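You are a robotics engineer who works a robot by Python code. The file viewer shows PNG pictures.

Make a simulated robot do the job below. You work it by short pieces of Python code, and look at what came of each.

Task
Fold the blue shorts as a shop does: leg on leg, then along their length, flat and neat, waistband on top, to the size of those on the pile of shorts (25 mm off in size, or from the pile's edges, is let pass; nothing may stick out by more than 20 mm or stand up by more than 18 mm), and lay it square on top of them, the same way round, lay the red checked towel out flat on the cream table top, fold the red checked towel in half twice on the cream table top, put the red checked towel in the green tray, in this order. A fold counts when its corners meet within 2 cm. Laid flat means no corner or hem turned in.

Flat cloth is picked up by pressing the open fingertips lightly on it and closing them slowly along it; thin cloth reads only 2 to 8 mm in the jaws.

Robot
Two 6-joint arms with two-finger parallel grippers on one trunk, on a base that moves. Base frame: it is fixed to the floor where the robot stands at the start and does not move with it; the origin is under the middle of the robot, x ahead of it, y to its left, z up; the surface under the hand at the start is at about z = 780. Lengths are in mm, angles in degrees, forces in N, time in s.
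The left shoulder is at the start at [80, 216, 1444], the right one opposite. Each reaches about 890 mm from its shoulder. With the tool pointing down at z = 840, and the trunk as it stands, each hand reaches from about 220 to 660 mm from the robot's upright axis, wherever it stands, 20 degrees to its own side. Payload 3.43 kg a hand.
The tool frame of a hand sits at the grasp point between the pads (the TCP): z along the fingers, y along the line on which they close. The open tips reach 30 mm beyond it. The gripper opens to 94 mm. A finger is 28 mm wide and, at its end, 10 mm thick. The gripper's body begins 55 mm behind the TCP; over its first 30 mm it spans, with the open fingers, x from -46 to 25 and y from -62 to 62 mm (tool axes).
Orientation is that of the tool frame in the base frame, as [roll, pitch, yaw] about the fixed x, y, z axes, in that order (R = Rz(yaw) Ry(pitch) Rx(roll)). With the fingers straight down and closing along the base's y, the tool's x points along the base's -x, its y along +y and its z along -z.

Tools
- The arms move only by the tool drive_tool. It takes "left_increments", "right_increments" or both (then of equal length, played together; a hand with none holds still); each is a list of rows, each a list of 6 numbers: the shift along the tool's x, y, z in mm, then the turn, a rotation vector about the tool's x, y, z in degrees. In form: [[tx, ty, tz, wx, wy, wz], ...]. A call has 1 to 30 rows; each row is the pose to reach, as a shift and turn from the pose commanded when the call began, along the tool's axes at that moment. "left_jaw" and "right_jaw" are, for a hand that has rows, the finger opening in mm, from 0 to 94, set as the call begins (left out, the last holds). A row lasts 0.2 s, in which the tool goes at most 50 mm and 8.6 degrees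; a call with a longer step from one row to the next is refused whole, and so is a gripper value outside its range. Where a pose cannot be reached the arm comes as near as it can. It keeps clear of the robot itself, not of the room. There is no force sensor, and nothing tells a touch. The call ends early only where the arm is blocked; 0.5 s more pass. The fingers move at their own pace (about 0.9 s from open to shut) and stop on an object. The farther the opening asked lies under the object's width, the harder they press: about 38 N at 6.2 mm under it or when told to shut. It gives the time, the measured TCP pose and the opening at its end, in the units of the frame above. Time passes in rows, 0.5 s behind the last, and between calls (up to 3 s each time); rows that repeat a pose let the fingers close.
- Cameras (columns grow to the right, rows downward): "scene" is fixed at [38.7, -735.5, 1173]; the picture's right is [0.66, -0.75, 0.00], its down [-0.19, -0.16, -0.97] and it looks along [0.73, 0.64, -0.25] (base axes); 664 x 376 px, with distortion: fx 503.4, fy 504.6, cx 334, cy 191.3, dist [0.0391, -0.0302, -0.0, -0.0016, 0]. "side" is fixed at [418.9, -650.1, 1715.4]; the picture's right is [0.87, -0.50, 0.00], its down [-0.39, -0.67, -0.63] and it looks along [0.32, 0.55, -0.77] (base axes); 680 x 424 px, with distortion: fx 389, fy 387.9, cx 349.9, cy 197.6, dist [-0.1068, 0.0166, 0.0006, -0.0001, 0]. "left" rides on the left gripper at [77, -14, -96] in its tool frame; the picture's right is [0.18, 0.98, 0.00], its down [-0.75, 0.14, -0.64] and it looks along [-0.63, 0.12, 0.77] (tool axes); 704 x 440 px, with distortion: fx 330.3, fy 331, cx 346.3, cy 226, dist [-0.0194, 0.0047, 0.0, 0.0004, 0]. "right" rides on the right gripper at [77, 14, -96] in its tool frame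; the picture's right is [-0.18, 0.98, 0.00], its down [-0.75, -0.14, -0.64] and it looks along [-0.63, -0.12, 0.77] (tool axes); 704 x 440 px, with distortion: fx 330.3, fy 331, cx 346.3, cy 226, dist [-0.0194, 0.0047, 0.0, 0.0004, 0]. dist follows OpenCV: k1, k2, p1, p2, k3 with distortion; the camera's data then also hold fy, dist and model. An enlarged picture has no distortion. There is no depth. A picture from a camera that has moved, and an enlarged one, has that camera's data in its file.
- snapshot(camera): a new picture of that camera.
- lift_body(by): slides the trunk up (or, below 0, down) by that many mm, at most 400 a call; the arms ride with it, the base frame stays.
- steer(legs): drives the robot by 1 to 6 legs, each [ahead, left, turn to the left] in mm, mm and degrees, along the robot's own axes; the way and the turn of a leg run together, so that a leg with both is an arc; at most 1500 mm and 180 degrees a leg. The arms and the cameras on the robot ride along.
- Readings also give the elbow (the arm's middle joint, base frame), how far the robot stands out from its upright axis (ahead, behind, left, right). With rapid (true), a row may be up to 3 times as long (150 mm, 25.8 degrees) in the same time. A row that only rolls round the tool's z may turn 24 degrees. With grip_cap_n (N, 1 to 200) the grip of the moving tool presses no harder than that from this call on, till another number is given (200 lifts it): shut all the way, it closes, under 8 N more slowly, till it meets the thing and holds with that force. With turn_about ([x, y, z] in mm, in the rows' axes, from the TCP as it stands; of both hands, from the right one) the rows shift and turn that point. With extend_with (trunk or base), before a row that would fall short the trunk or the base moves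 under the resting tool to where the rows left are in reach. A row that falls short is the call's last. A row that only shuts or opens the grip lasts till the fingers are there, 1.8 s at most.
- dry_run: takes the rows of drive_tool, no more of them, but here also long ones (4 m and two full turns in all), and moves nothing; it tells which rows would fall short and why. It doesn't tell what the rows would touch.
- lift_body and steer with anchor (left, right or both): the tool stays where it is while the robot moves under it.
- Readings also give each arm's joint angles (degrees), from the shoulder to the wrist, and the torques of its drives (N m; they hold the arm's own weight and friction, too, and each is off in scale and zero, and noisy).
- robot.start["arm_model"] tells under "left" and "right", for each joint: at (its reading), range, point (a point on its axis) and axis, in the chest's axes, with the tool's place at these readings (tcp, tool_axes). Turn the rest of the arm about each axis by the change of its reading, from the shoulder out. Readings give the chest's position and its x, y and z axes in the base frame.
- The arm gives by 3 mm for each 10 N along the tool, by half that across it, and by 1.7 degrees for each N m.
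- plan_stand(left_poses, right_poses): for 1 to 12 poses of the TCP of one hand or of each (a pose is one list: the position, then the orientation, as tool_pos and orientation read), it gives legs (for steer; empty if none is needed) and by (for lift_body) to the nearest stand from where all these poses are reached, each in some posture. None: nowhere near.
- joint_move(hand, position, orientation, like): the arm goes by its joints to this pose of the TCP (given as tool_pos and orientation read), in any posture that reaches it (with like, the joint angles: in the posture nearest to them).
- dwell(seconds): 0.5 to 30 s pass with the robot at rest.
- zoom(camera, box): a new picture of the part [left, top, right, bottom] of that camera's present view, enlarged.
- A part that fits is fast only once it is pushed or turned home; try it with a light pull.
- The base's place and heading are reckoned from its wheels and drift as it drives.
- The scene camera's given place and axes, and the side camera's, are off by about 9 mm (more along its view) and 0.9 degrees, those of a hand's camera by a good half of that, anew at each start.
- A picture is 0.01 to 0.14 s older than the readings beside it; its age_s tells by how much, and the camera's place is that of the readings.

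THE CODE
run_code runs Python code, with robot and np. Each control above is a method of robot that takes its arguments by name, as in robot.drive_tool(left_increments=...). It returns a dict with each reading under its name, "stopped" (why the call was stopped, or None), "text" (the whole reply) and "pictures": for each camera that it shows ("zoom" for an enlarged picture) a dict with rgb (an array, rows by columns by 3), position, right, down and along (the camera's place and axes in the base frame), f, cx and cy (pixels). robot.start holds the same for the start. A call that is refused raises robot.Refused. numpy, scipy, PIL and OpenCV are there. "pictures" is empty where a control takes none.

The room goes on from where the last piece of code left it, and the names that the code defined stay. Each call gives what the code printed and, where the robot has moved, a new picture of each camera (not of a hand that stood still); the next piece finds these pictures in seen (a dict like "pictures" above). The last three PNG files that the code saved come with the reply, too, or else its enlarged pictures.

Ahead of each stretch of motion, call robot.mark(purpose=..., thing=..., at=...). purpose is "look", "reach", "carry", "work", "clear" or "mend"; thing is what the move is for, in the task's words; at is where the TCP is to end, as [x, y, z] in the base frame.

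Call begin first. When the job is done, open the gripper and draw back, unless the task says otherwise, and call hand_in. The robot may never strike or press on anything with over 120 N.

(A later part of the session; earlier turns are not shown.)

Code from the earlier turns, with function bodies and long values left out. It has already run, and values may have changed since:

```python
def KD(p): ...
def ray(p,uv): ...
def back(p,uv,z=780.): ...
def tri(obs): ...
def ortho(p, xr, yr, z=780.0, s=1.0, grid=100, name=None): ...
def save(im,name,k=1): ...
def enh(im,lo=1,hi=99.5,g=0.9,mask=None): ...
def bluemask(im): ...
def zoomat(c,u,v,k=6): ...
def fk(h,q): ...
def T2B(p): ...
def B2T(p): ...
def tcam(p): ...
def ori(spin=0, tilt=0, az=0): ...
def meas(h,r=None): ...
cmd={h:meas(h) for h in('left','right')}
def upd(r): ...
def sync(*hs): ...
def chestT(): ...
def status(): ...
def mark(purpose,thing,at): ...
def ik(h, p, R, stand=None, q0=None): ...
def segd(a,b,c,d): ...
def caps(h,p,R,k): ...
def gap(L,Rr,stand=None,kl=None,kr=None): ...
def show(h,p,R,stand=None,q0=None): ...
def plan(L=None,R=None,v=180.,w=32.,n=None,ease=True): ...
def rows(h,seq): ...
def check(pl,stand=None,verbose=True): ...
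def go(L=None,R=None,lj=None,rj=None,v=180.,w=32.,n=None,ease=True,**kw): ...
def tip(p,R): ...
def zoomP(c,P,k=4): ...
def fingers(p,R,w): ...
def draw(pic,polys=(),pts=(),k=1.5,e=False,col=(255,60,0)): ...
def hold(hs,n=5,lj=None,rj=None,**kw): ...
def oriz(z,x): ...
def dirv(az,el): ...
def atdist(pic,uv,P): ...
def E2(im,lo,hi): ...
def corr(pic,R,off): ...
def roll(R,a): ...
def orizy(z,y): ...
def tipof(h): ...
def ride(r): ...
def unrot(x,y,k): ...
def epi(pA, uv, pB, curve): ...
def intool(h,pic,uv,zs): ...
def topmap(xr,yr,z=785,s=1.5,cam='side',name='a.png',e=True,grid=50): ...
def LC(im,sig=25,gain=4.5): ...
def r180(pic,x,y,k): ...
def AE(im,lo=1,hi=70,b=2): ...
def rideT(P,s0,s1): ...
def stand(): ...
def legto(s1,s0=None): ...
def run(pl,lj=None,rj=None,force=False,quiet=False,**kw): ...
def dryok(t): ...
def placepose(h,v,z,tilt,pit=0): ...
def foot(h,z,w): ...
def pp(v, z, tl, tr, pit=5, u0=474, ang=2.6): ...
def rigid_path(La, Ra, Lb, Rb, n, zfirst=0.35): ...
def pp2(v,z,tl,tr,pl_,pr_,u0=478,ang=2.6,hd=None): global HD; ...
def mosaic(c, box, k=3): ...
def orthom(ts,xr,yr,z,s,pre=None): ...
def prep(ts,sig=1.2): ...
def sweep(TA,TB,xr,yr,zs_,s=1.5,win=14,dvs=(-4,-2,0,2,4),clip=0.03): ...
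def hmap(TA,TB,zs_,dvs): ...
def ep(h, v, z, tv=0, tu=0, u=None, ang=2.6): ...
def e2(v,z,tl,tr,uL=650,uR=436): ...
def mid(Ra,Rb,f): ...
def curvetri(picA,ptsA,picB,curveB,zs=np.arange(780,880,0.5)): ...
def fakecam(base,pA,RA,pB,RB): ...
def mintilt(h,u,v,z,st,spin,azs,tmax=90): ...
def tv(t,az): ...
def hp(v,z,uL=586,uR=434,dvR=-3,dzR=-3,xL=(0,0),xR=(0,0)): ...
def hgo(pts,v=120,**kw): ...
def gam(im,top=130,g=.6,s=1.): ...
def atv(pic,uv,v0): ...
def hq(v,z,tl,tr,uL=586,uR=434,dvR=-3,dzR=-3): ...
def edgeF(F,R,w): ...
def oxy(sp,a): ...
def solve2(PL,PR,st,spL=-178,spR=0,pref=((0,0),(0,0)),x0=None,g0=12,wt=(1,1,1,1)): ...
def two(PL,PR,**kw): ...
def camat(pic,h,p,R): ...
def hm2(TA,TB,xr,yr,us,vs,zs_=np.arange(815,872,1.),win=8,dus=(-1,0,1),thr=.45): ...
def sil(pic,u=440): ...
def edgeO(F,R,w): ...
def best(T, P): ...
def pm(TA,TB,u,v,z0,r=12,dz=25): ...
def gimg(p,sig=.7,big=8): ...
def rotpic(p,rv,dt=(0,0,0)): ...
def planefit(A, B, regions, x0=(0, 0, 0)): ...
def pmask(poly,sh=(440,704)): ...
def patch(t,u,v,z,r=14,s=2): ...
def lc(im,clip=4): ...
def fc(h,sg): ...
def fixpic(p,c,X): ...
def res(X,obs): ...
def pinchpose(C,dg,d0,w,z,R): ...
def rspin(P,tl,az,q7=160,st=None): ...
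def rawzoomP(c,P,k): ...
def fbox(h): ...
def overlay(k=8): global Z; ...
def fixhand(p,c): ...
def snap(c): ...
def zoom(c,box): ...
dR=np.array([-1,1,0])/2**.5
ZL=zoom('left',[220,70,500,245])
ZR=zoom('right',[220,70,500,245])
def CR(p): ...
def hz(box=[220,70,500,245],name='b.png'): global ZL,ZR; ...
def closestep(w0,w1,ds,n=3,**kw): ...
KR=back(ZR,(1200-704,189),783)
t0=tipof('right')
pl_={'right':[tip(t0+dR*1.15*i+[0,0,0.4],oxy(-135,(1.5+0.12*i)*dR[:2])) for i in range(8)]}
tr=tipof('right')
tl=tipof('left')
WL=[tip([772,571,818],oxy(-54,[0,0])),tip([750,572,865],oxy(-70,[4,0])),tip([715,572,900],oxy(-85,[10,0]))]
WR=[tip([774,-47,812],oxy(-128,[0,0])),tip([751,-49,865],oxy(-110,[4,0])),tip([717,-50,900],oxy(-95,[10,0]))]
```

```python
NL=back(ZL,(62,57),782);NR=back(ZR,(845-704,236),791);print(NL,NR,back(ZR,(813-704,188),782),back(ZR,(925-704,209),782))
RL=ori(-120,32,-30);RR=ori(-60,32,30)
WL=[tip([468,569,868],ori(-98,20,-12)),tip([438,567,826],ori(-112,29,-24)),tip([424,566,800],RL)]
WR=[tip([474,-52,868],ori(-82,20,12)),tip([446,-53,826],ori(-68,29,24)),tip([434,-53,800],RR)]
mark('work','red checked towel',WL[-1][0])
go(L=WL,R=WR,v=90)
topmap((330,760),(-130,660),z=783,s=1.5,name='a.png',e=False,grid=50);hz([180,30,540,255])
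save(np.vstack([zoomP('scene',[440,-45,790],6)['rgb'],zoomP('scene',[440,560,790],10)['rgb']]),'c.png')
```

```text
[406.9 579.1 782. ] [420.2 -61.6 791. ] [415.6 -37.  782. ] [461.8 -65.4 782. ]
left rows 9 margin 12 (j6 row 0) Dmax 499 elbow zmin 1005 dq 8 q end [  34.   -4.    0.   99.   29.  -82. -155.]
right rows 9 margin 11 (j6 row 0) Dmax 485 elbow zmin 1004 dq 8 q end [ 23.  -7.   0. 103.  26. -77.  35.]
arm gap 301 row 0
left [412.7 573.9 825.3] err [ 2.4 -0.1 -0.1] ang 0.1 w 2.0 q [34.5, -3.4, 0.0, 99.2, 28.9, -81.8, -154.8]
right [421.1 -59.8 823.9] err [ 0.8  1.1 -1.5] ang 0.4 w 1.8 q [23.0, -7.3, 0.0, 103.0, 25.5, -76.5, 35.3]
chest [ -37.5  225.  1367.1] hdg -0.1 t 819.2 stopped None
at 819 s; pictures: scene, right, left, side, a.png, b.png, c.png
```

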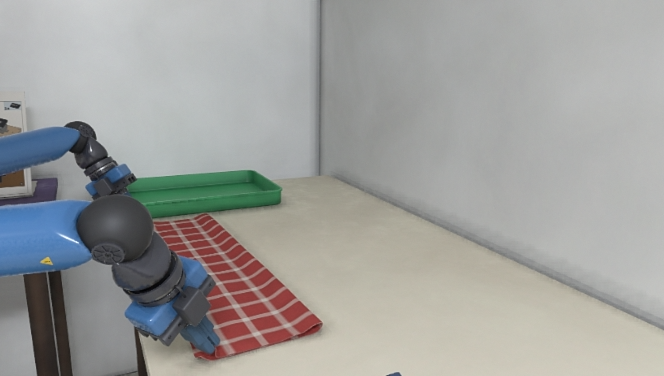

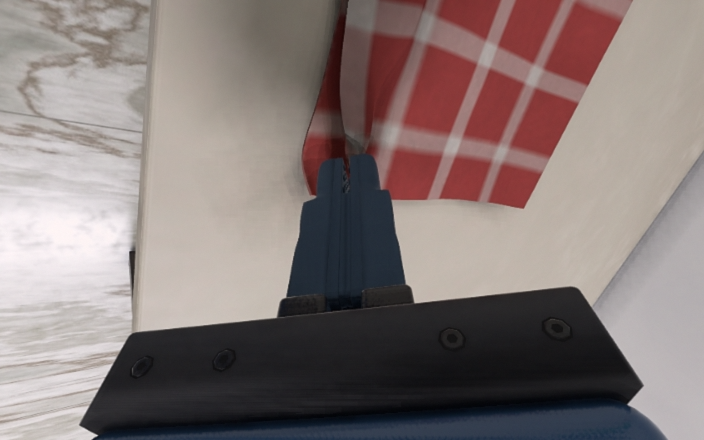

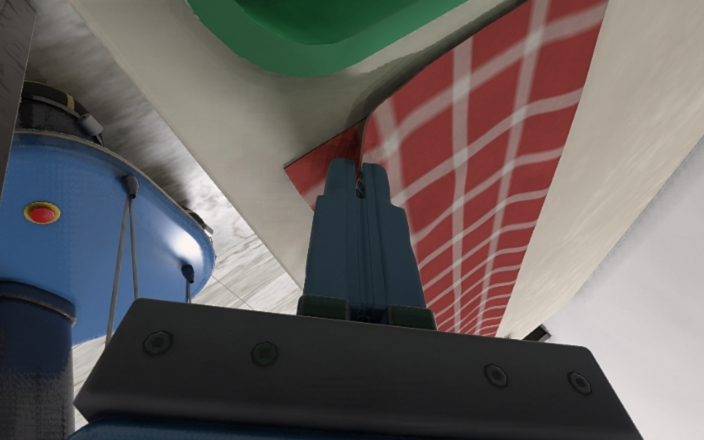

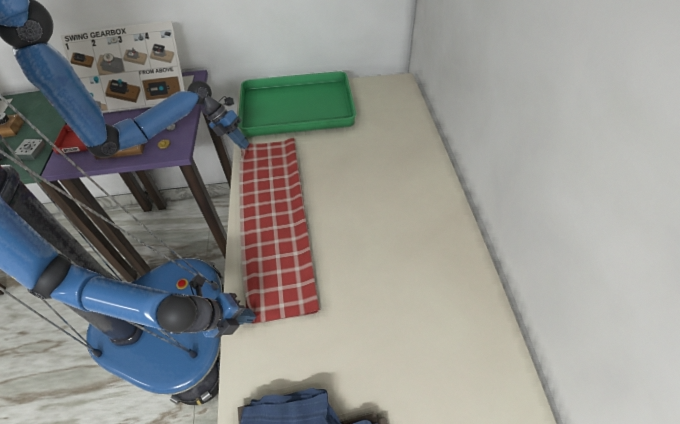

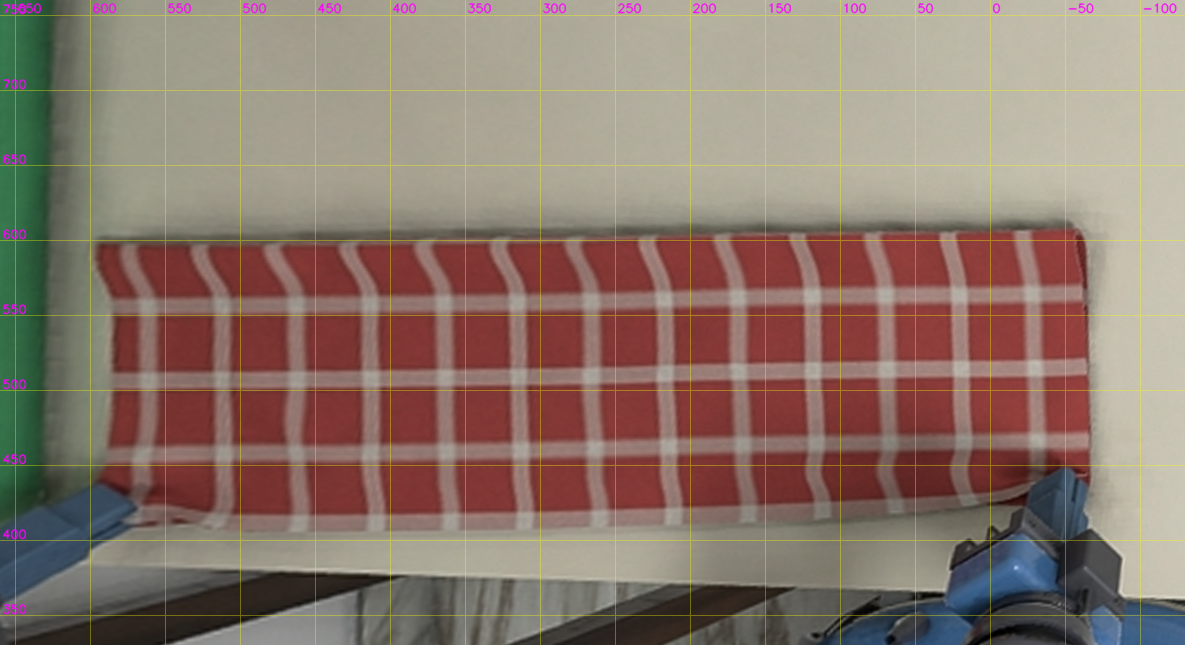

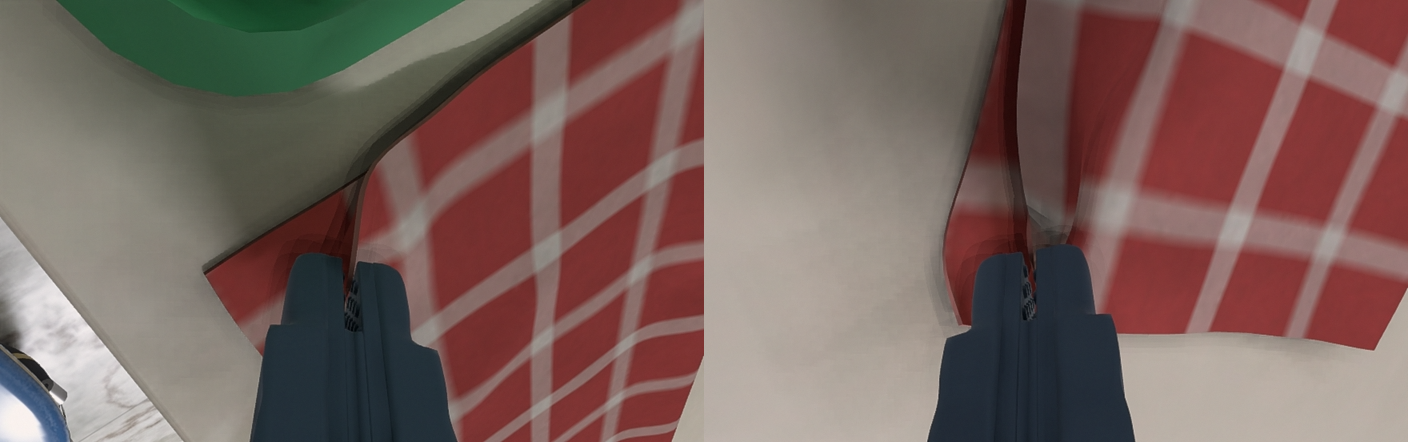

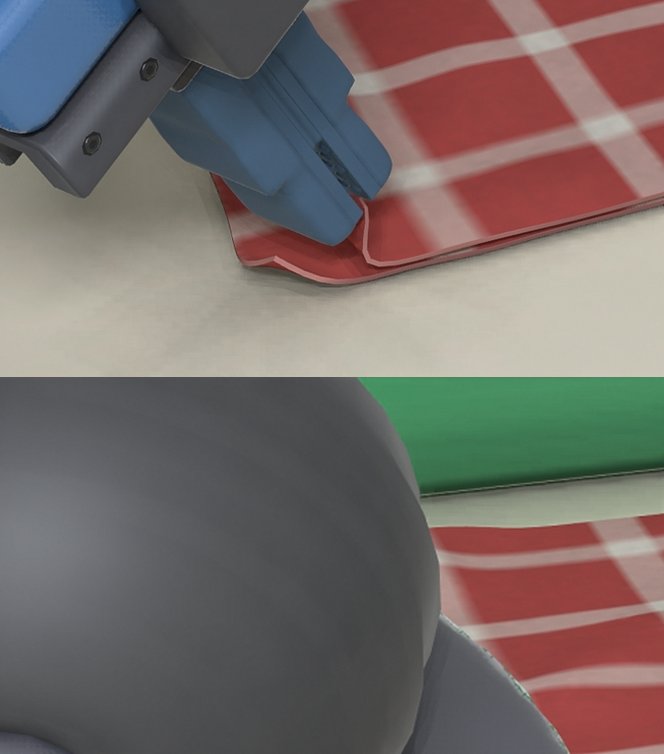

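```python
tl,tr=tipof('left'),tipof('right')
eL=np.array([-.87,.5,0]);eR=np.array([-.87,-.5,0])
go(L=[tip(tl+[1,-1,-5],RL)],R=[tip(tr+[1,0,-4],RR)],v=30,quiet=True,n=2)
tl,tr=tipof('left'),tipof('right')
WL=[tip(tl+[0,0,1],RL),tip(tl+np.array([-22,6,4]),ori(-118,30,-28)),tip(tl+np.array([-28,6,22]),ori(-116,27,-25)),tip([420,560,880],ori(-100,22,-10))]
WR=[tip(tr+[0,0,1],RR),tip(tr+20*eR+[0,0,4],ori(-62,30,28)),tip(tr+30*eR+[0,0,22],ori(-64,27,25)),tip([420,-60,885],ori(-75,22,10))]
pl_=plan(WL,WR,80,32,None,True);pl_={h:[cmd[h]]+pl_[h] for h in pl_}
mark('clear','red checked towel',WL[-1][0])
run(pl_,lj=14,rj=14,quiet=True);upd(robot.dwell(seconds=1))
topmap((330,760),(-130,660),z=783,s=1.5,name='a.png',e=False,grid=50);hz([180,0,540,225])
save(np.vstack([zoomP('scene',[440,-45,790],7)['rgb'],zoomP('side',[430,560,790],12)['rgb'][:,:664]]),'c.png')
```

```text
at 824 s; pictures: scene, right, left, side, a.png, b.png, c.png
```

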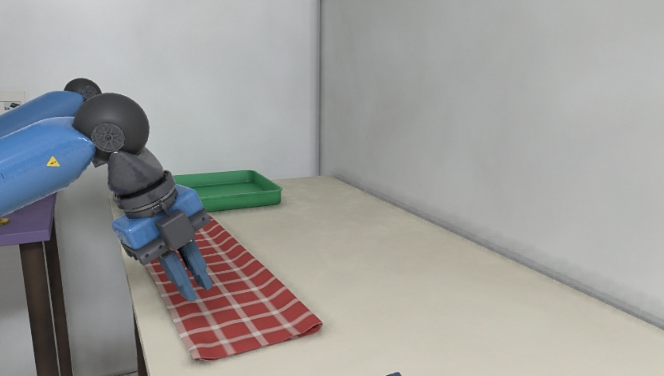

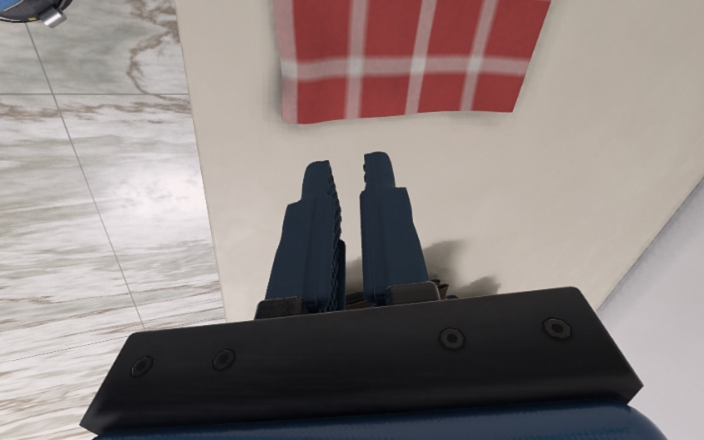

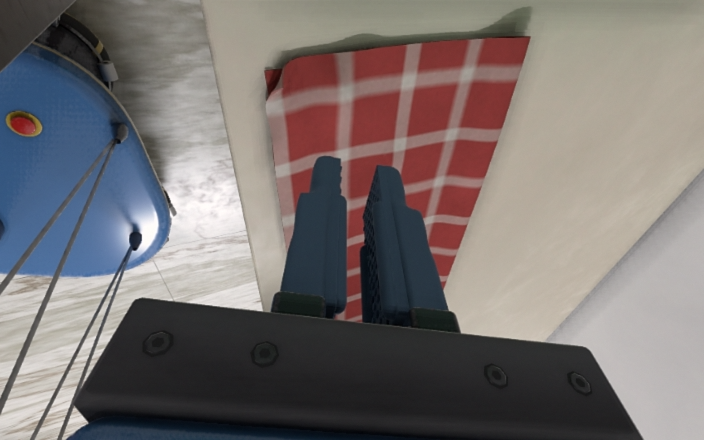

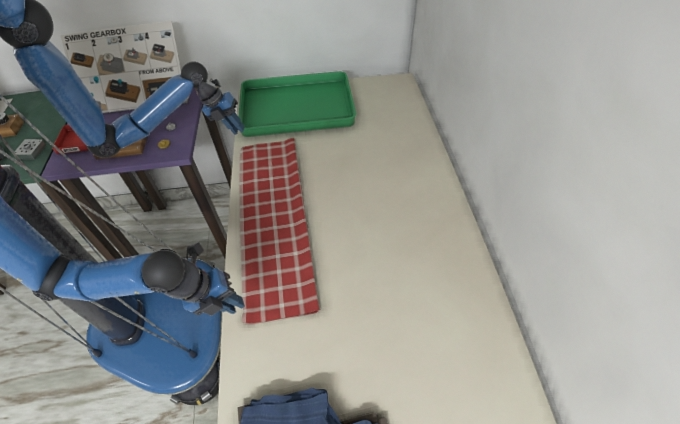

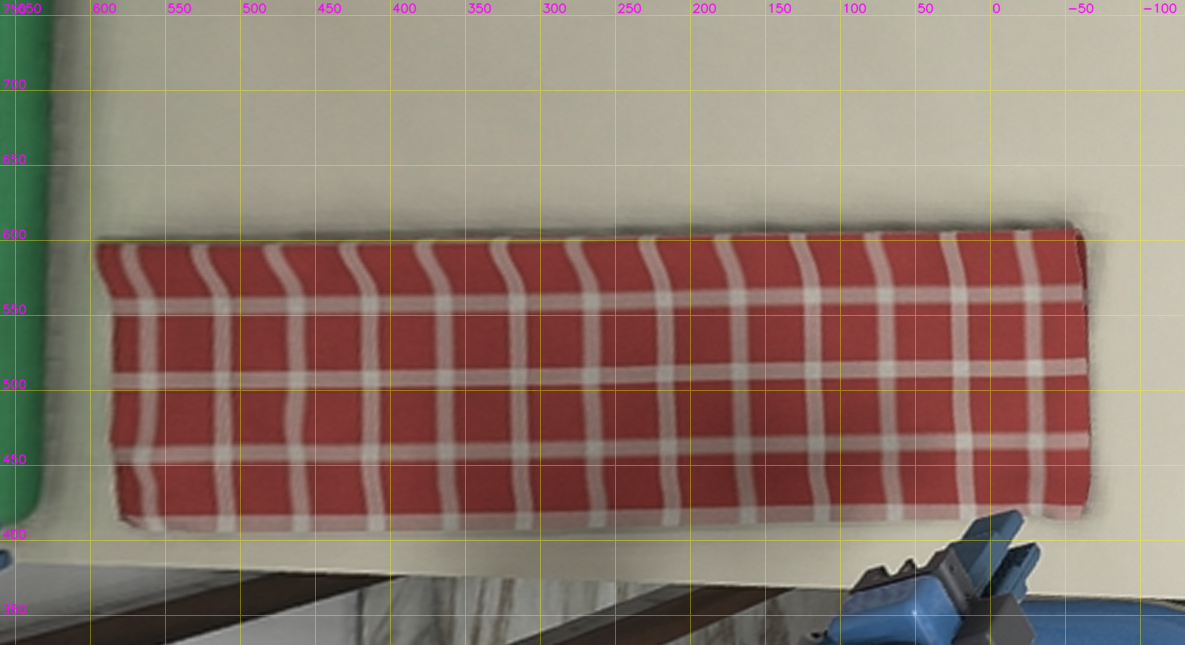

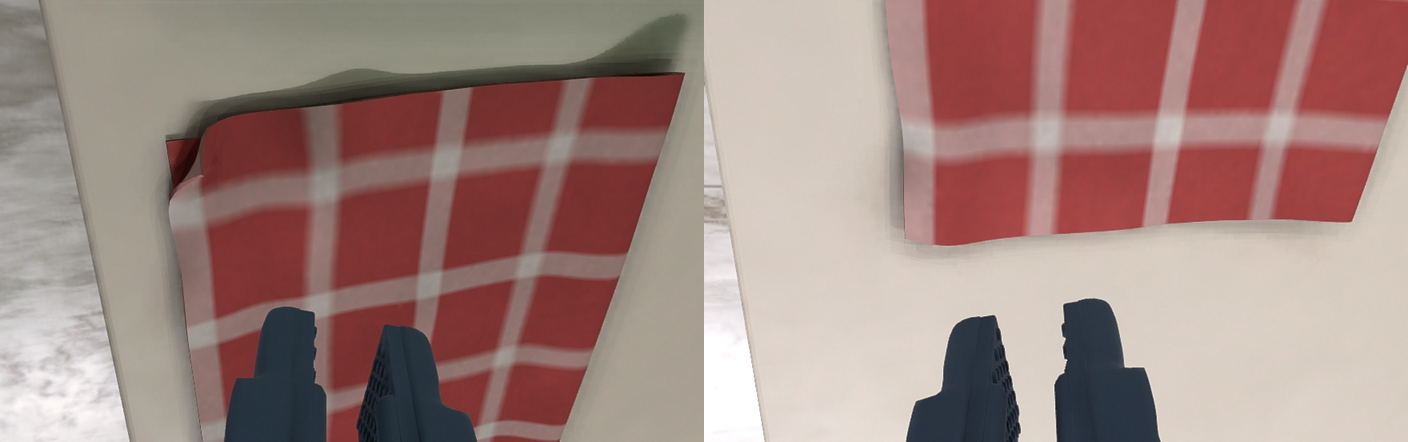

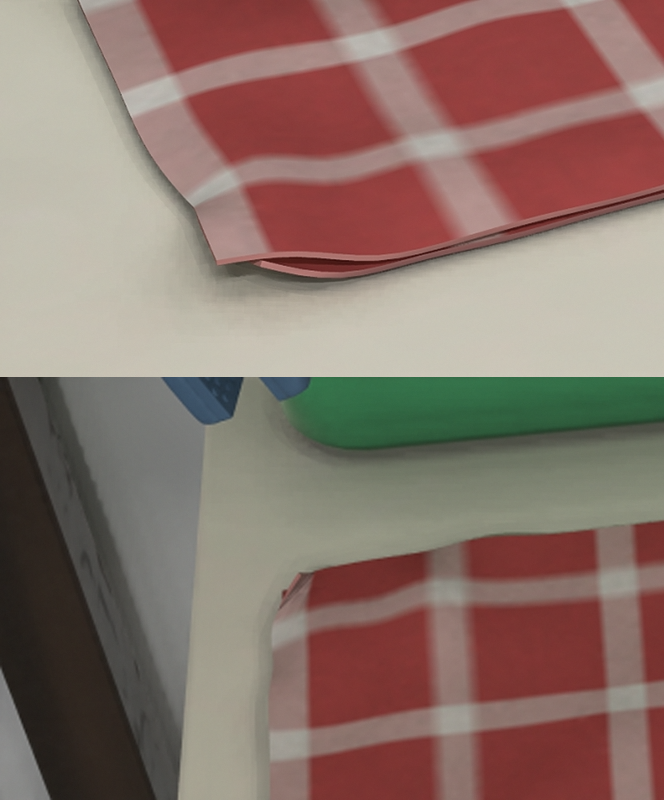

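```python
b=zoomP('side',[430,560,790],12)
print('tip',tri([(ZL,(202,175)),(b,(306,196))]),'lower',back(ZL,(166,140),782),back(b,(283,213),782))
print('top roots',back(ZL,(169,205),786),back(ZL,(215,122),786))
zt=zoom('side',[228,62,368,146]);save(zt['rgb'],'a.png',1.6)
ortho(zt,(340,900),(580,1020),z=781,s=2,grid=50,name='b.png');
```

```text
tip (array([416.2, 571.9, 789.1]), [1.5, 1.5]) lower [406.4 580.5 782. ] [409.5 574.2 782. ]
top roots [403.9 562.4 786. ] [421.1 585.4 786. ]
at 824 s; pictures: a.png, b.png
```

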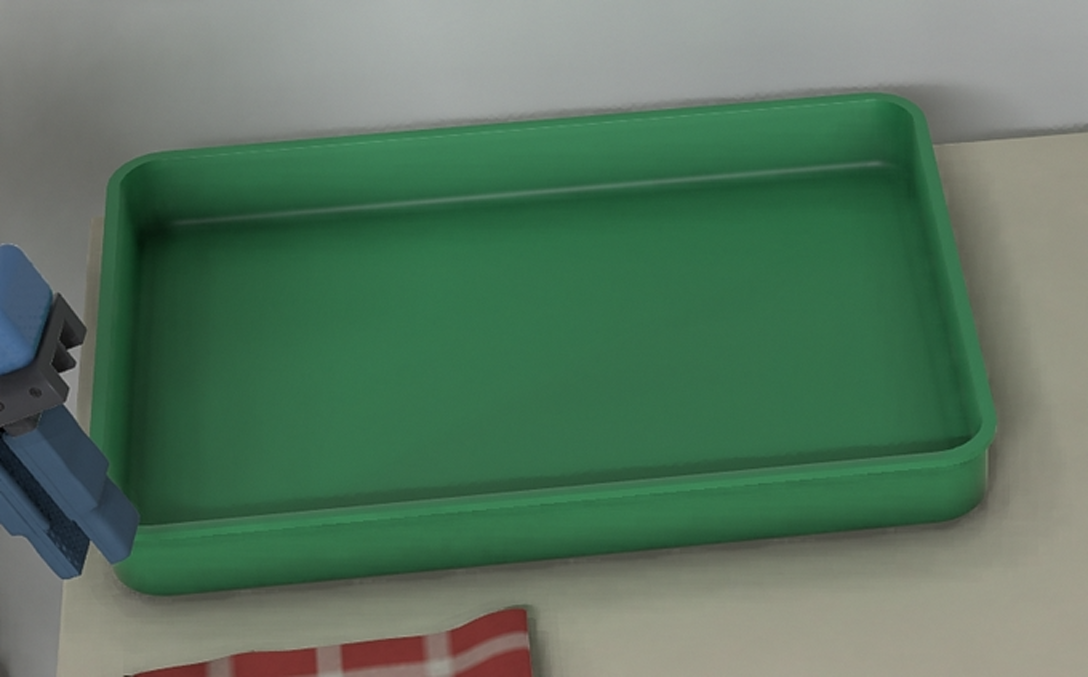

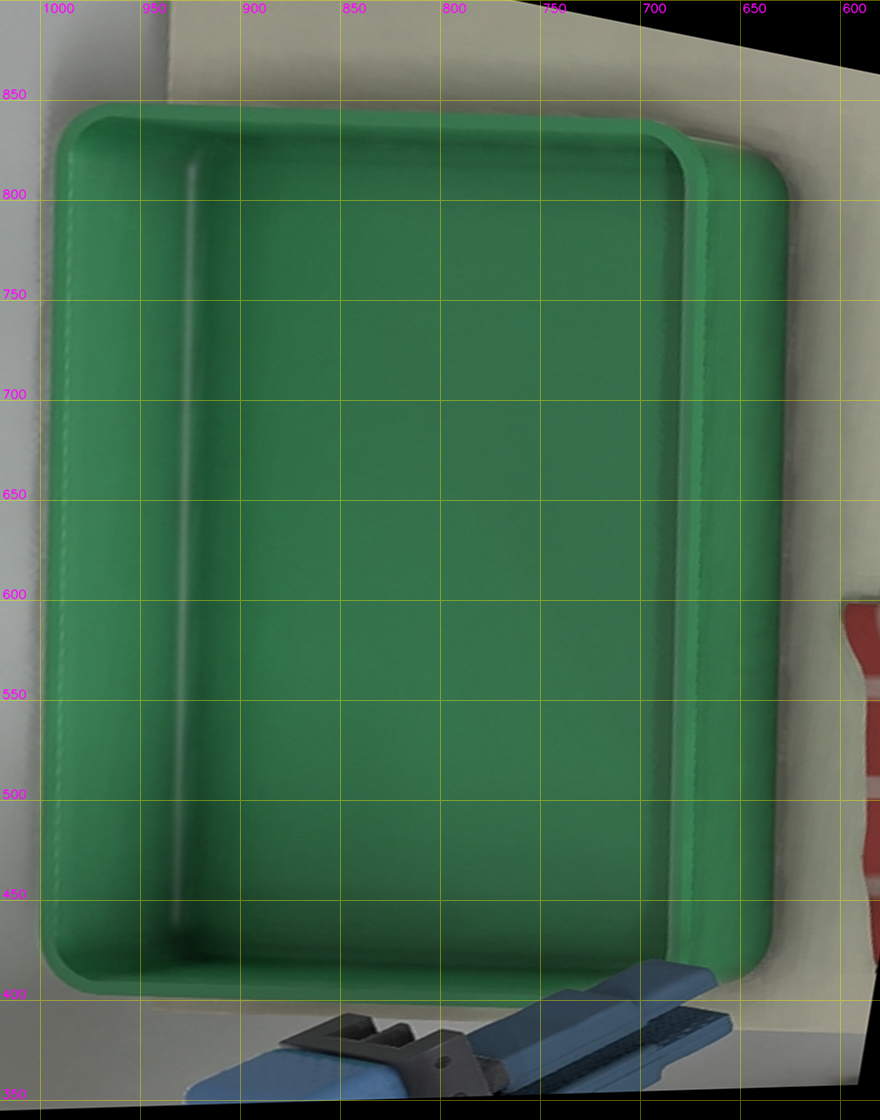

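```python
def ev2(st,PL,RL_,PR,RR_,q7r=-150):
    L=tip(PL,RL_);R_=tip(PR,RR_);kl=ik('left',*L,st,[-30,10,0,90,0,-95,-30]);kr=ik('right',*R_,st,[0,20,0,70,0,-90,q7r])
    print(st,'L',np.round(kl['q']),'m%.0f D%.0f'%(kl['margin'],kl['D']),'R',np.round(kr['q']),'m%.0f D%.0f'%(kr['margin'],kr['D']),'gap %.0f'%gap(L,R_,kl=kl,kr=kr))
for st in[(150,-205,1400,40),(170,-205,1420,35),(120,-205,1400,35),(150,-180,1400,30),(180,-200,1420,40)]:
    for sp,q in((45,0),(213,-150)): ev2(st,[428,-52,780],ori(-45),[592,-52,780],ori(sp),q)
print()
for st in[(150,220,1340,40),(170,220,1340,35),(170,220,1370,35),(190,220,1370,35)]:
    for sp,q in((-45,0),(150,-150)): ev2(st,[420,566,795],ori(45,20,-60),[585,568,795],ori(sp,15,-90),q)
pr=snap('right'); ortho(pr,(-700,500),(-1200,100),z=0,s=.7,grid=100,name='a.png')
```

```text
(150, -205, 1400, 40) L [-50.   1.   0.  92.   0. -92. -35.] m23 D528 R [ -8.   1.   0.  92.   0. -92.   3.] m23 D528 gap 18
(150, -205, 1400, 40) L [-50.   1.   0.  92.   0. -92. -35.] m23 D528 R [  -8.    1.    0.   92.    0.  -92. -165.] m7 D528 gap 18
(170, -205, 1420, 35) L [-47.  -5.   0.  94.   0. -89. -33.] m26 D519 R [-16.   2.   0.  86.   0. -89.   6.] m26 D547 gap 24
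(170, -205, 1420, 35) L [-47.  -5.   0.  94.   0. -89. -33.] m26 D519 R [ -16.    2.    0.   86.    0.  -89. -162.] m10 D547 gap 24
(120, -205, 1400, 35) L [-46.   3.   0.  89.   0. -92. -34.] m23 D536 R [-10.   7.   0.  84.   0. -91.   0.] m24 D556 gap 13
(120, -205, 1400, 35) L [-46.   3.   0.  89.   0. -92. -34.] m23 D536 R [ -10.    7.    0.   84.    0.  -91. -168.] m4 D556 gap 13
(150, -180, 1400, 30) L [-47.  -4.   0.  97.   0. -93. -28.] m22 D508 R [-16.   4.   0.  88.   0. -92.   1.] m23 D543 gap 14
(150, -180, 1400, 30) L [-47.  -4.   0.  97.   0. -93. -28.] m22 D508 R [ -16.    4.    0.   88.    0.  -92. -167.] m5 D543 gap 14
(180, -200, 1420, 40) L [-52.  -3.   0.  93.   0. -89. -33.] m26 D524 R [-11.  -3.   0.  92.   0. -89.   6.] m26 D527 gap 25
(180, -200, 1420, 40) L [-52.  -3.   0.  93.   0. -89. -33.] m26 D524 R [ -11.   -3.    0.   92.    0.  -89. -162.] m10 D527 gap 25

(150, 220, 1340, 40) L [  -7.    2.    0.  101.   21. -103.   17.] m12 D489 R [-26.  40.   0.  46.  -6. -99. 111.] m16 D656 gap 57
(150, 220, 1340, 40) L [  -7.    2.    0.  101.   21. -103.   17.] m12 D489 R [-26.  40.   0.  46.  -6. -99. -84.] m16 D656 gap 50
(170, 220, 1340, 35) L [   1.   -4.    0.  107.   21. -105.   14.] m10 D463 R [-32.  43.   0.  39.  -6. -96. 112.] m19 D666 gap 57
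(170, 220, 1340, 35) L [   1.   -4.    0.  107.   21. -105.   14.] m10 D463 R [-32.  43.   0.  39.  -6. -96. -83.] m19 D666 gap 50
(170, 220, 1370, 35) L [   1.   -4.    0.  102.   20. -100.   12.] m15 D485 R [-32.  48.   0.  23.  -6. -86. 113.] m21 D681 gap 57
(170, 220, 1370, 35) L [   1.   -4.    0.  102.   20. -100.   12.] m15 D485 R [-32.  48.   0.  23.  -6. -86. -82.] m21 D681 gap 50
(190, 220, 1370, 35) L [   3.   -7.    0.  105.   20. -101.   10.] m14 D474 R [-34.  44.   0.  31.  -5. -90. 115.] m25 D675 gap 57
(190, 220, 1370, 35) L [   3.   -7.    0.  105.   20. -101.   10.] m14 D474 R [-34.  44.   0.  31.  -5. -90. -80.] m25 D675 gap 50
at 824 s; pictures: a.png
```

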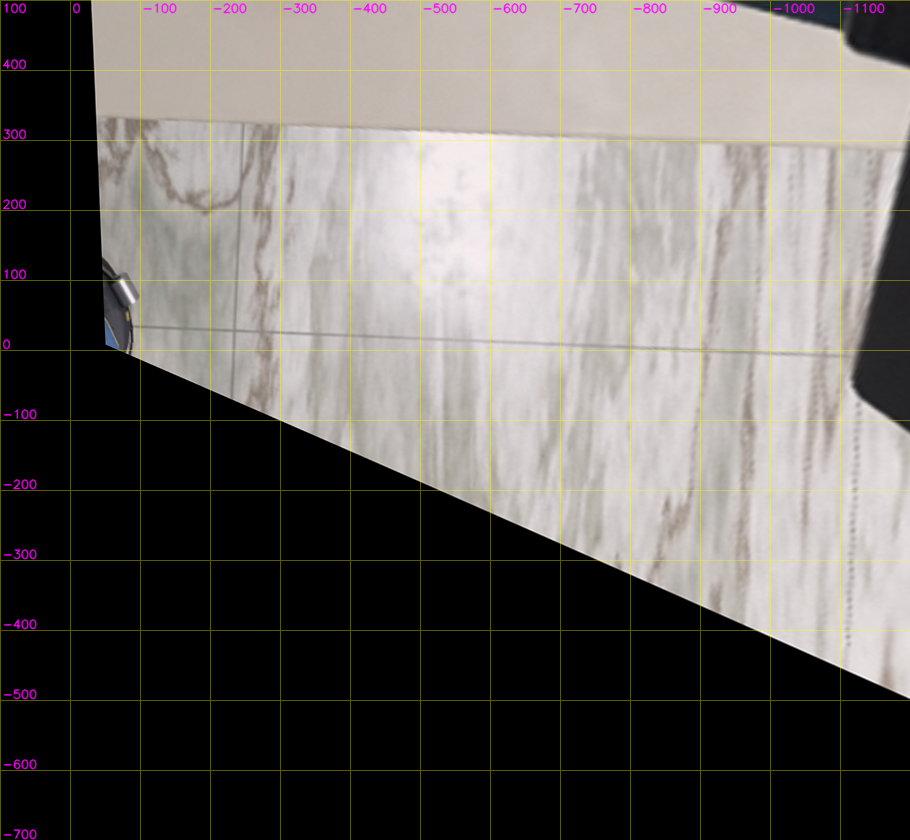

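```python
RL=ori(-125,0,0)
WL=[tip([445,545,820],ori(-118,6,-10)),tip([442,546,794],RL),tip([436,552,788],RL)]
mark('mend','red checked towel',tip([414,573,781],RL)[0])
go(L=WL,lj=0,v=120,quiet=True)
go(L=[tip([415,572,787.5],RL),tip([414,573,781],RL)],v=45)
save(zoom('left',[180,30,540,255])['rgb'],'b.png')
mark('clear','red checked towel',tip([470,480,900],ori(-82,18,0))[0])
go(L=[tip([414,573,800],RL),tip([440,545,880],ori(-100,15,-5))],v=150,quiet=True)
hz([180,0,540,225]);b=zoomP('side',[430,560,790],12);save(b['rgb'],'c.png')
```

```text
left rows 5 margin 16 (j6 row 2) Dmax 532 elbow zmin 1011 dq 2 q end [  20.    6.    0.   92.   -0.  -98. -145.]
arm gap 301 row 0
left [416.1 571.5 813.2] err [ 2.1 -1.5  2.2] ang 0.2 w 0.3 q [19.8, 6.5, 0.0, 91.1, 0.0, -97.6, -144.5]
right [409.2 -62.  912.3] err [ 0.3 -0.1 -0.5] ang 0.3 w 13.9 q [15.8, -5.6, 0.0, 120.2, 9.4, -94.9, 61.5]
chest [ -38.1  223.8 1367.3] hdg -0.1 t 827.2 stopped None
at 829 s; pictures: scene, left, side, b.png, c.png
```

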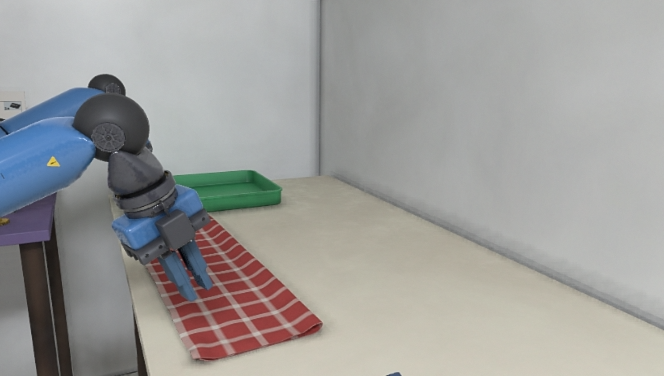

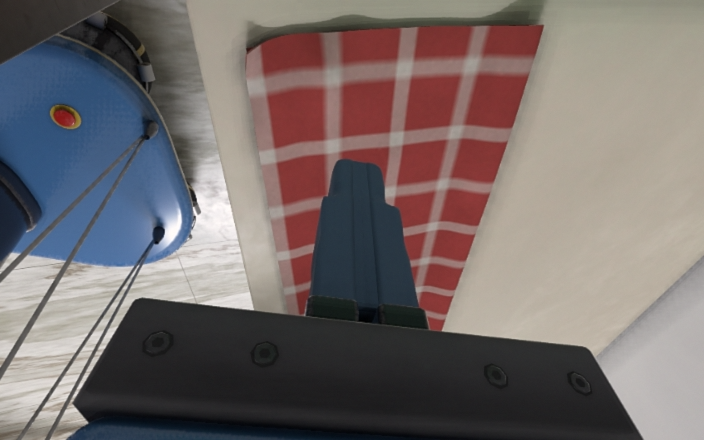

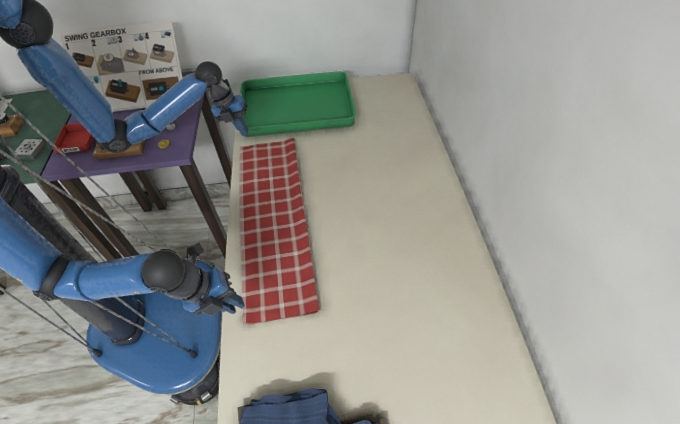

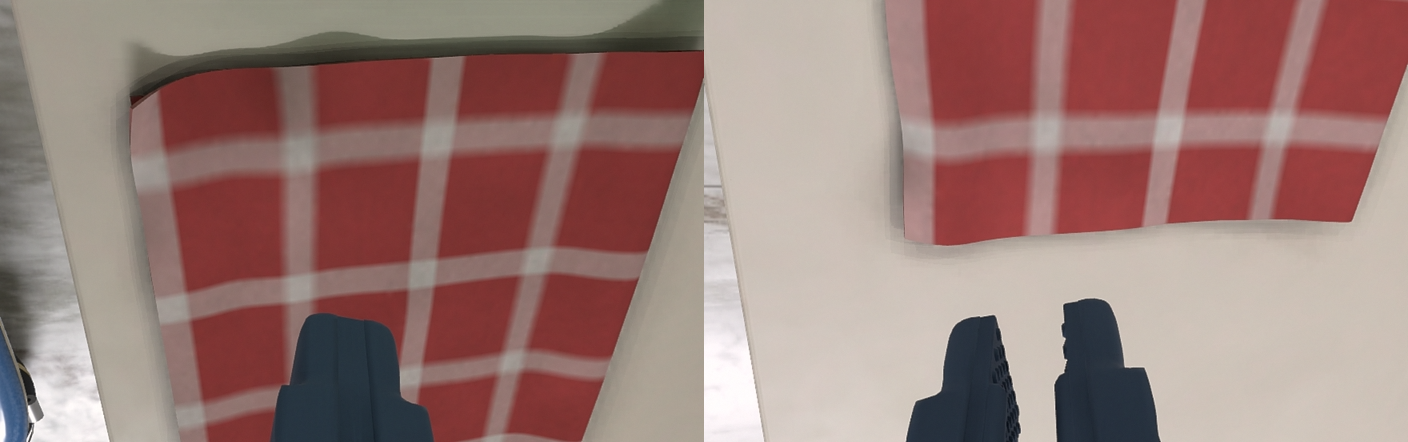

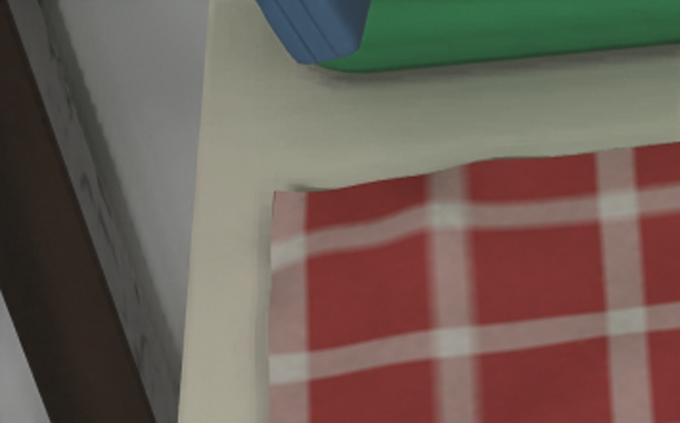

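```python
S1=(175,-205,1367,37)
mark('reach','red checked towel',[428,-52,830])
leg=legto(S1);print(leg)
ride(robot.steer(legs=[leg]));sync();print(stand(),tipof('left'),tipof('right'))
dN=np.array([1,1,0])/2**.5;dF=np.array([-1,1,0])/2**.5
KN=np.array([412,-64,0.]);KF=np.array([603,-65,0.])
RL=oxy(-45,3.0*dN[:2]);RR=oxy(45,3.0*dF[:2])
WL=[tip([405,120,870],ori(-52,10,30)),tip(KN+11*dN+[0,0,840],RL),tip(KN+11*dN+[0,0,815],RL)]
WR=[tip([640,-90,875],ori(10,10,50)),tip(KF+11*dF+[0,0,840],RR),tip(KF+11*dF+[0,0,815],RR)]
pl_=plan(WL,WR,200,38,None,True);print(check(pl_));print(robot.dry_run(left_increments=rows('left',pl_['left']),right_increments=rows('right',pl_['right']))['text'])
```

```text
[66.6, -483.2, 37.1]
(np.float64(171.3103281815386), np.float64(-199.7726994820202), np.float64(1368.2), np.float64(37.004863328818686)) [361.5 345.3 879.5] [ 707.4 -150.5  885. ]
left rows 14 margin 6 (j6 row 10) Dmax 450 elbow zmin 1004 dq 10 q end [ -53.   -6.    0.  111.   -3. -103.  -30.]
right rows 14 margin 6 (j6 row 11) Dmax 475 elbow zmin 1004 dq 6 q end [ -10.   -0.    0.  105.    3. -104.    3.]
arm gap 40 row 13
True
every row is in reach
at 832 s; pictures: scene, right, left, side
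```

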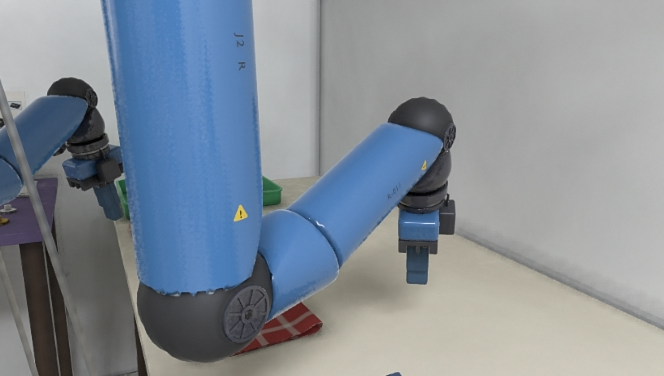

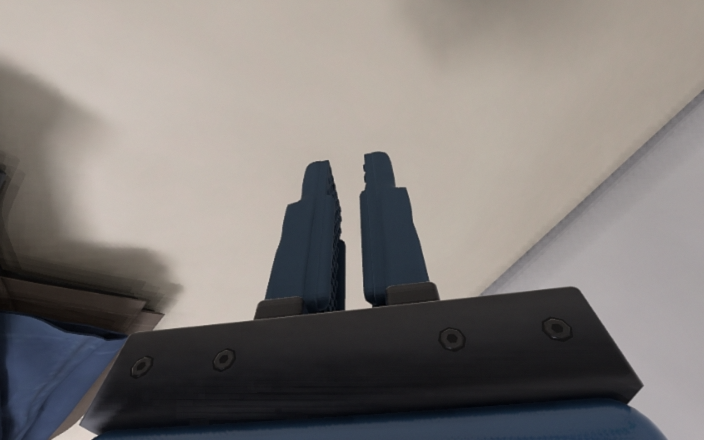

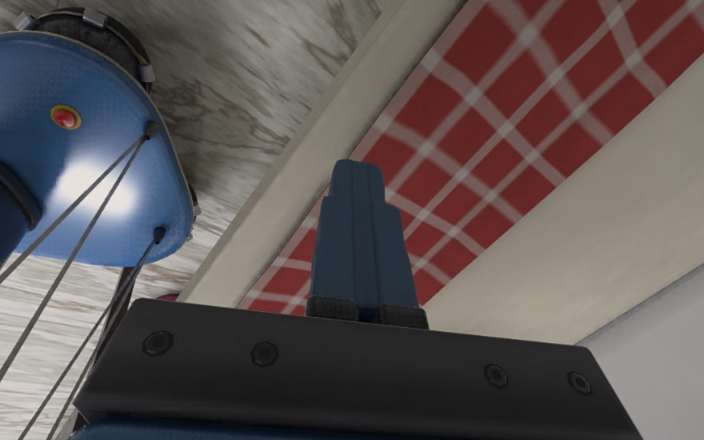

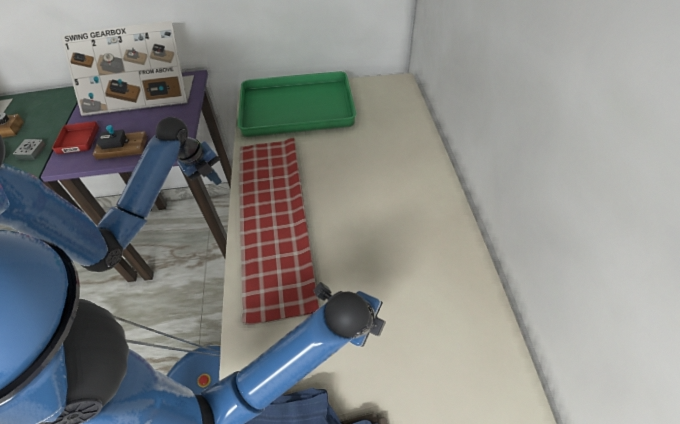

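```python
run(pl_,lj=42,rj=42,quiet=True);status()
hz([200,40,520,240]);save(zoomP('scene',[520,-55,800],3)['rgb'],'c.png',1.5)
```

```text
left [419.1 -59.4 844.6] err [ 0.4 -2.1 -0.4] ang 0.3 w 42.1 q [-52.5, -5.7, 0.0, 110.6, -2.5, -103.6, -30.2]
right [597.8 -57.6 843. ] err [ 1.5  0.7 -2. ] ang 0.1 w 41.7 q [-10.3, -0.1, 0.0, 104.5, 3.1, -104.4, 3.1]
chest [ 172.6 -201.6 1366.9] hdg 37.0 t 835.2 stopped None
at 835 s; pictures: scene, right, left, side, b.png, c.png
```

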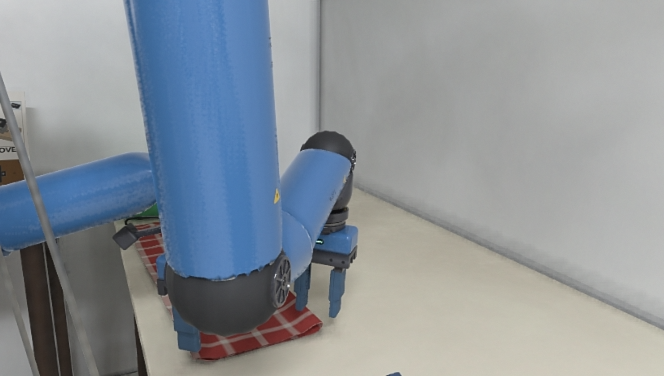

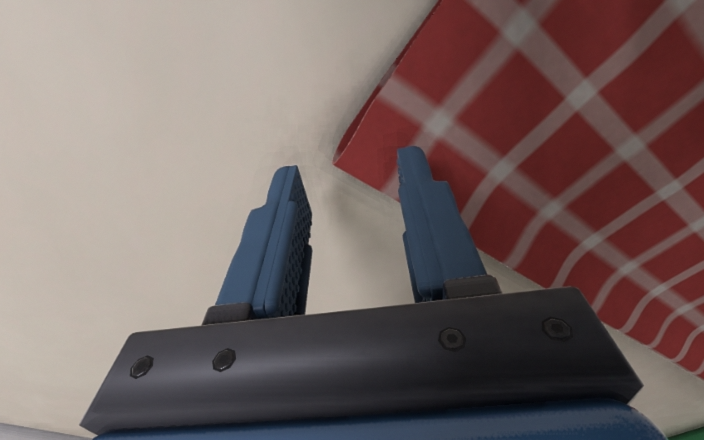

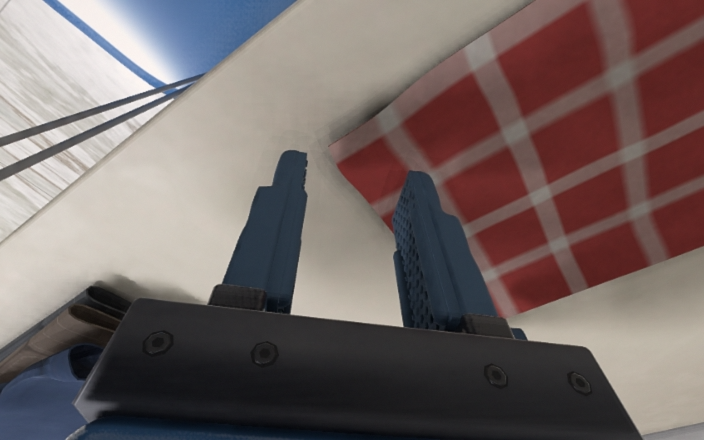

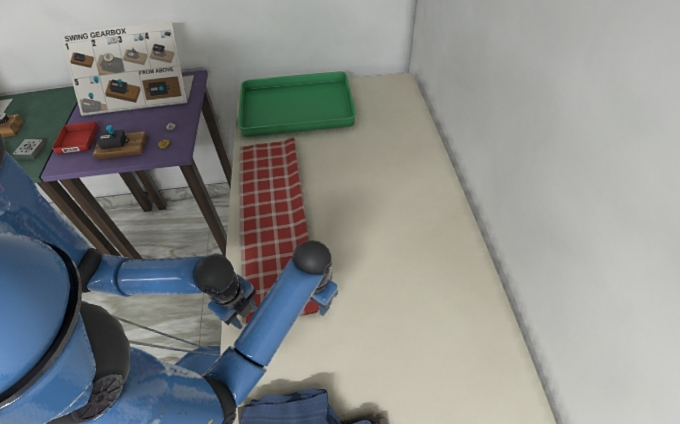

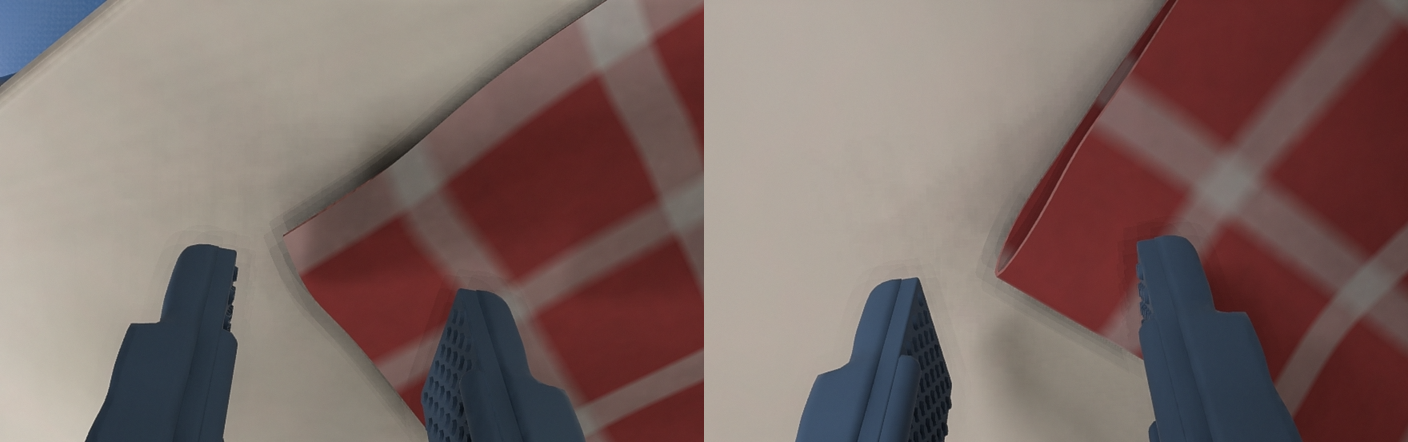

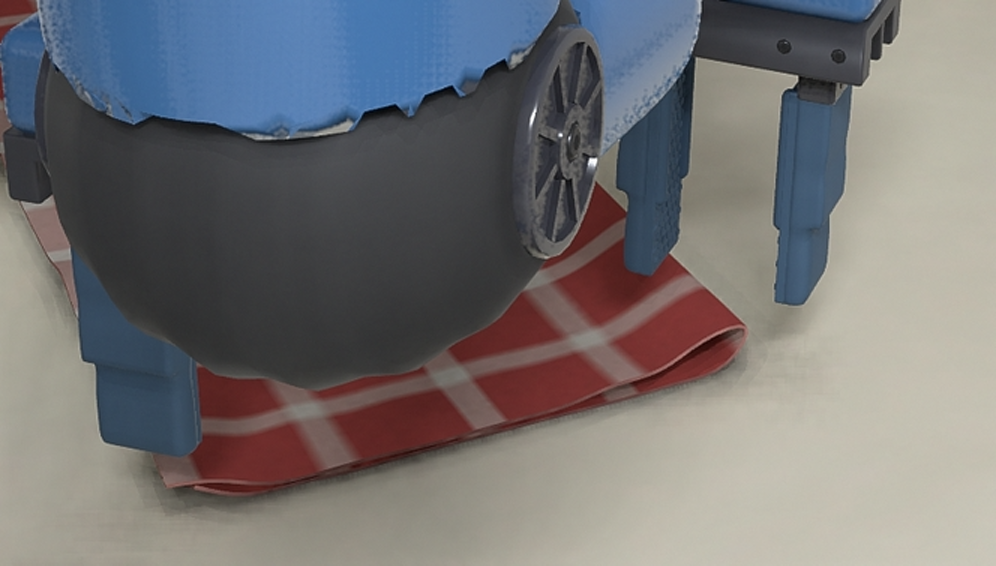

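```python
KN=back(ZL,(284,235),792);KF=back(ZR,(998-704,275),791);print(KN,KF);KN[2]=KF[2]=0
RL=oxy(-45,3.2*dN[:2]);RR=oxy(45,3.2*dF[:2])
mark('reach','red checked towel',tip(KN+12*dN+[0,0,779.5],RL)[0])
go(L=[tip(KN+12*dN+[0,0,795],RL),tip(KN+12*dN+[0,0,779.3],RL)],R=[tip(KF+11*dF+[0,0,795],RR),tip(KF+11*dF+[0,0,779.3],RR)],v=50)
hz([200,60,520,260]);save(zoomP('scene',[520,-55,800],3)['rgb'],'c.png',1.5)
```

```text
[407.5 -61.2 792. ] [602.3 -63.7 791. ]
left rows 5 margin 12 (j6 row 0) Dmax 471 elbow zmin 1003 dq 2 q end [-52.  -7.   0. 106.  -3. -97. -30.]
right rows 5 margin 11 (j6 row 0) Dmax 499 elbow zmin 1004 dq 2 q end [-11.  -1.   0.  99.   3. -98.   3.]
arm gap 42 row 0
left [416.5 -55.  811.9] err [ 1.7 -1.   2.6] ang 0.3 w 42.3 q [-52.3, -6.9, 0.0, 105.8, -2.9, -97.3, -30.2]
right [597.  -57.3 810.5] err [ 1.3 -0.3  1.2] ang 0.2 w 41.7 q [-10.5, -0.4, 0.0, 98.9, 2.9, -98.3, 3.0]
chest [ 171.1 -201.1 1368.9] hdg 37.0 t 836.5 stopped None
at 837 s; pictures: scene, right, left, side, b.png, c.png
```

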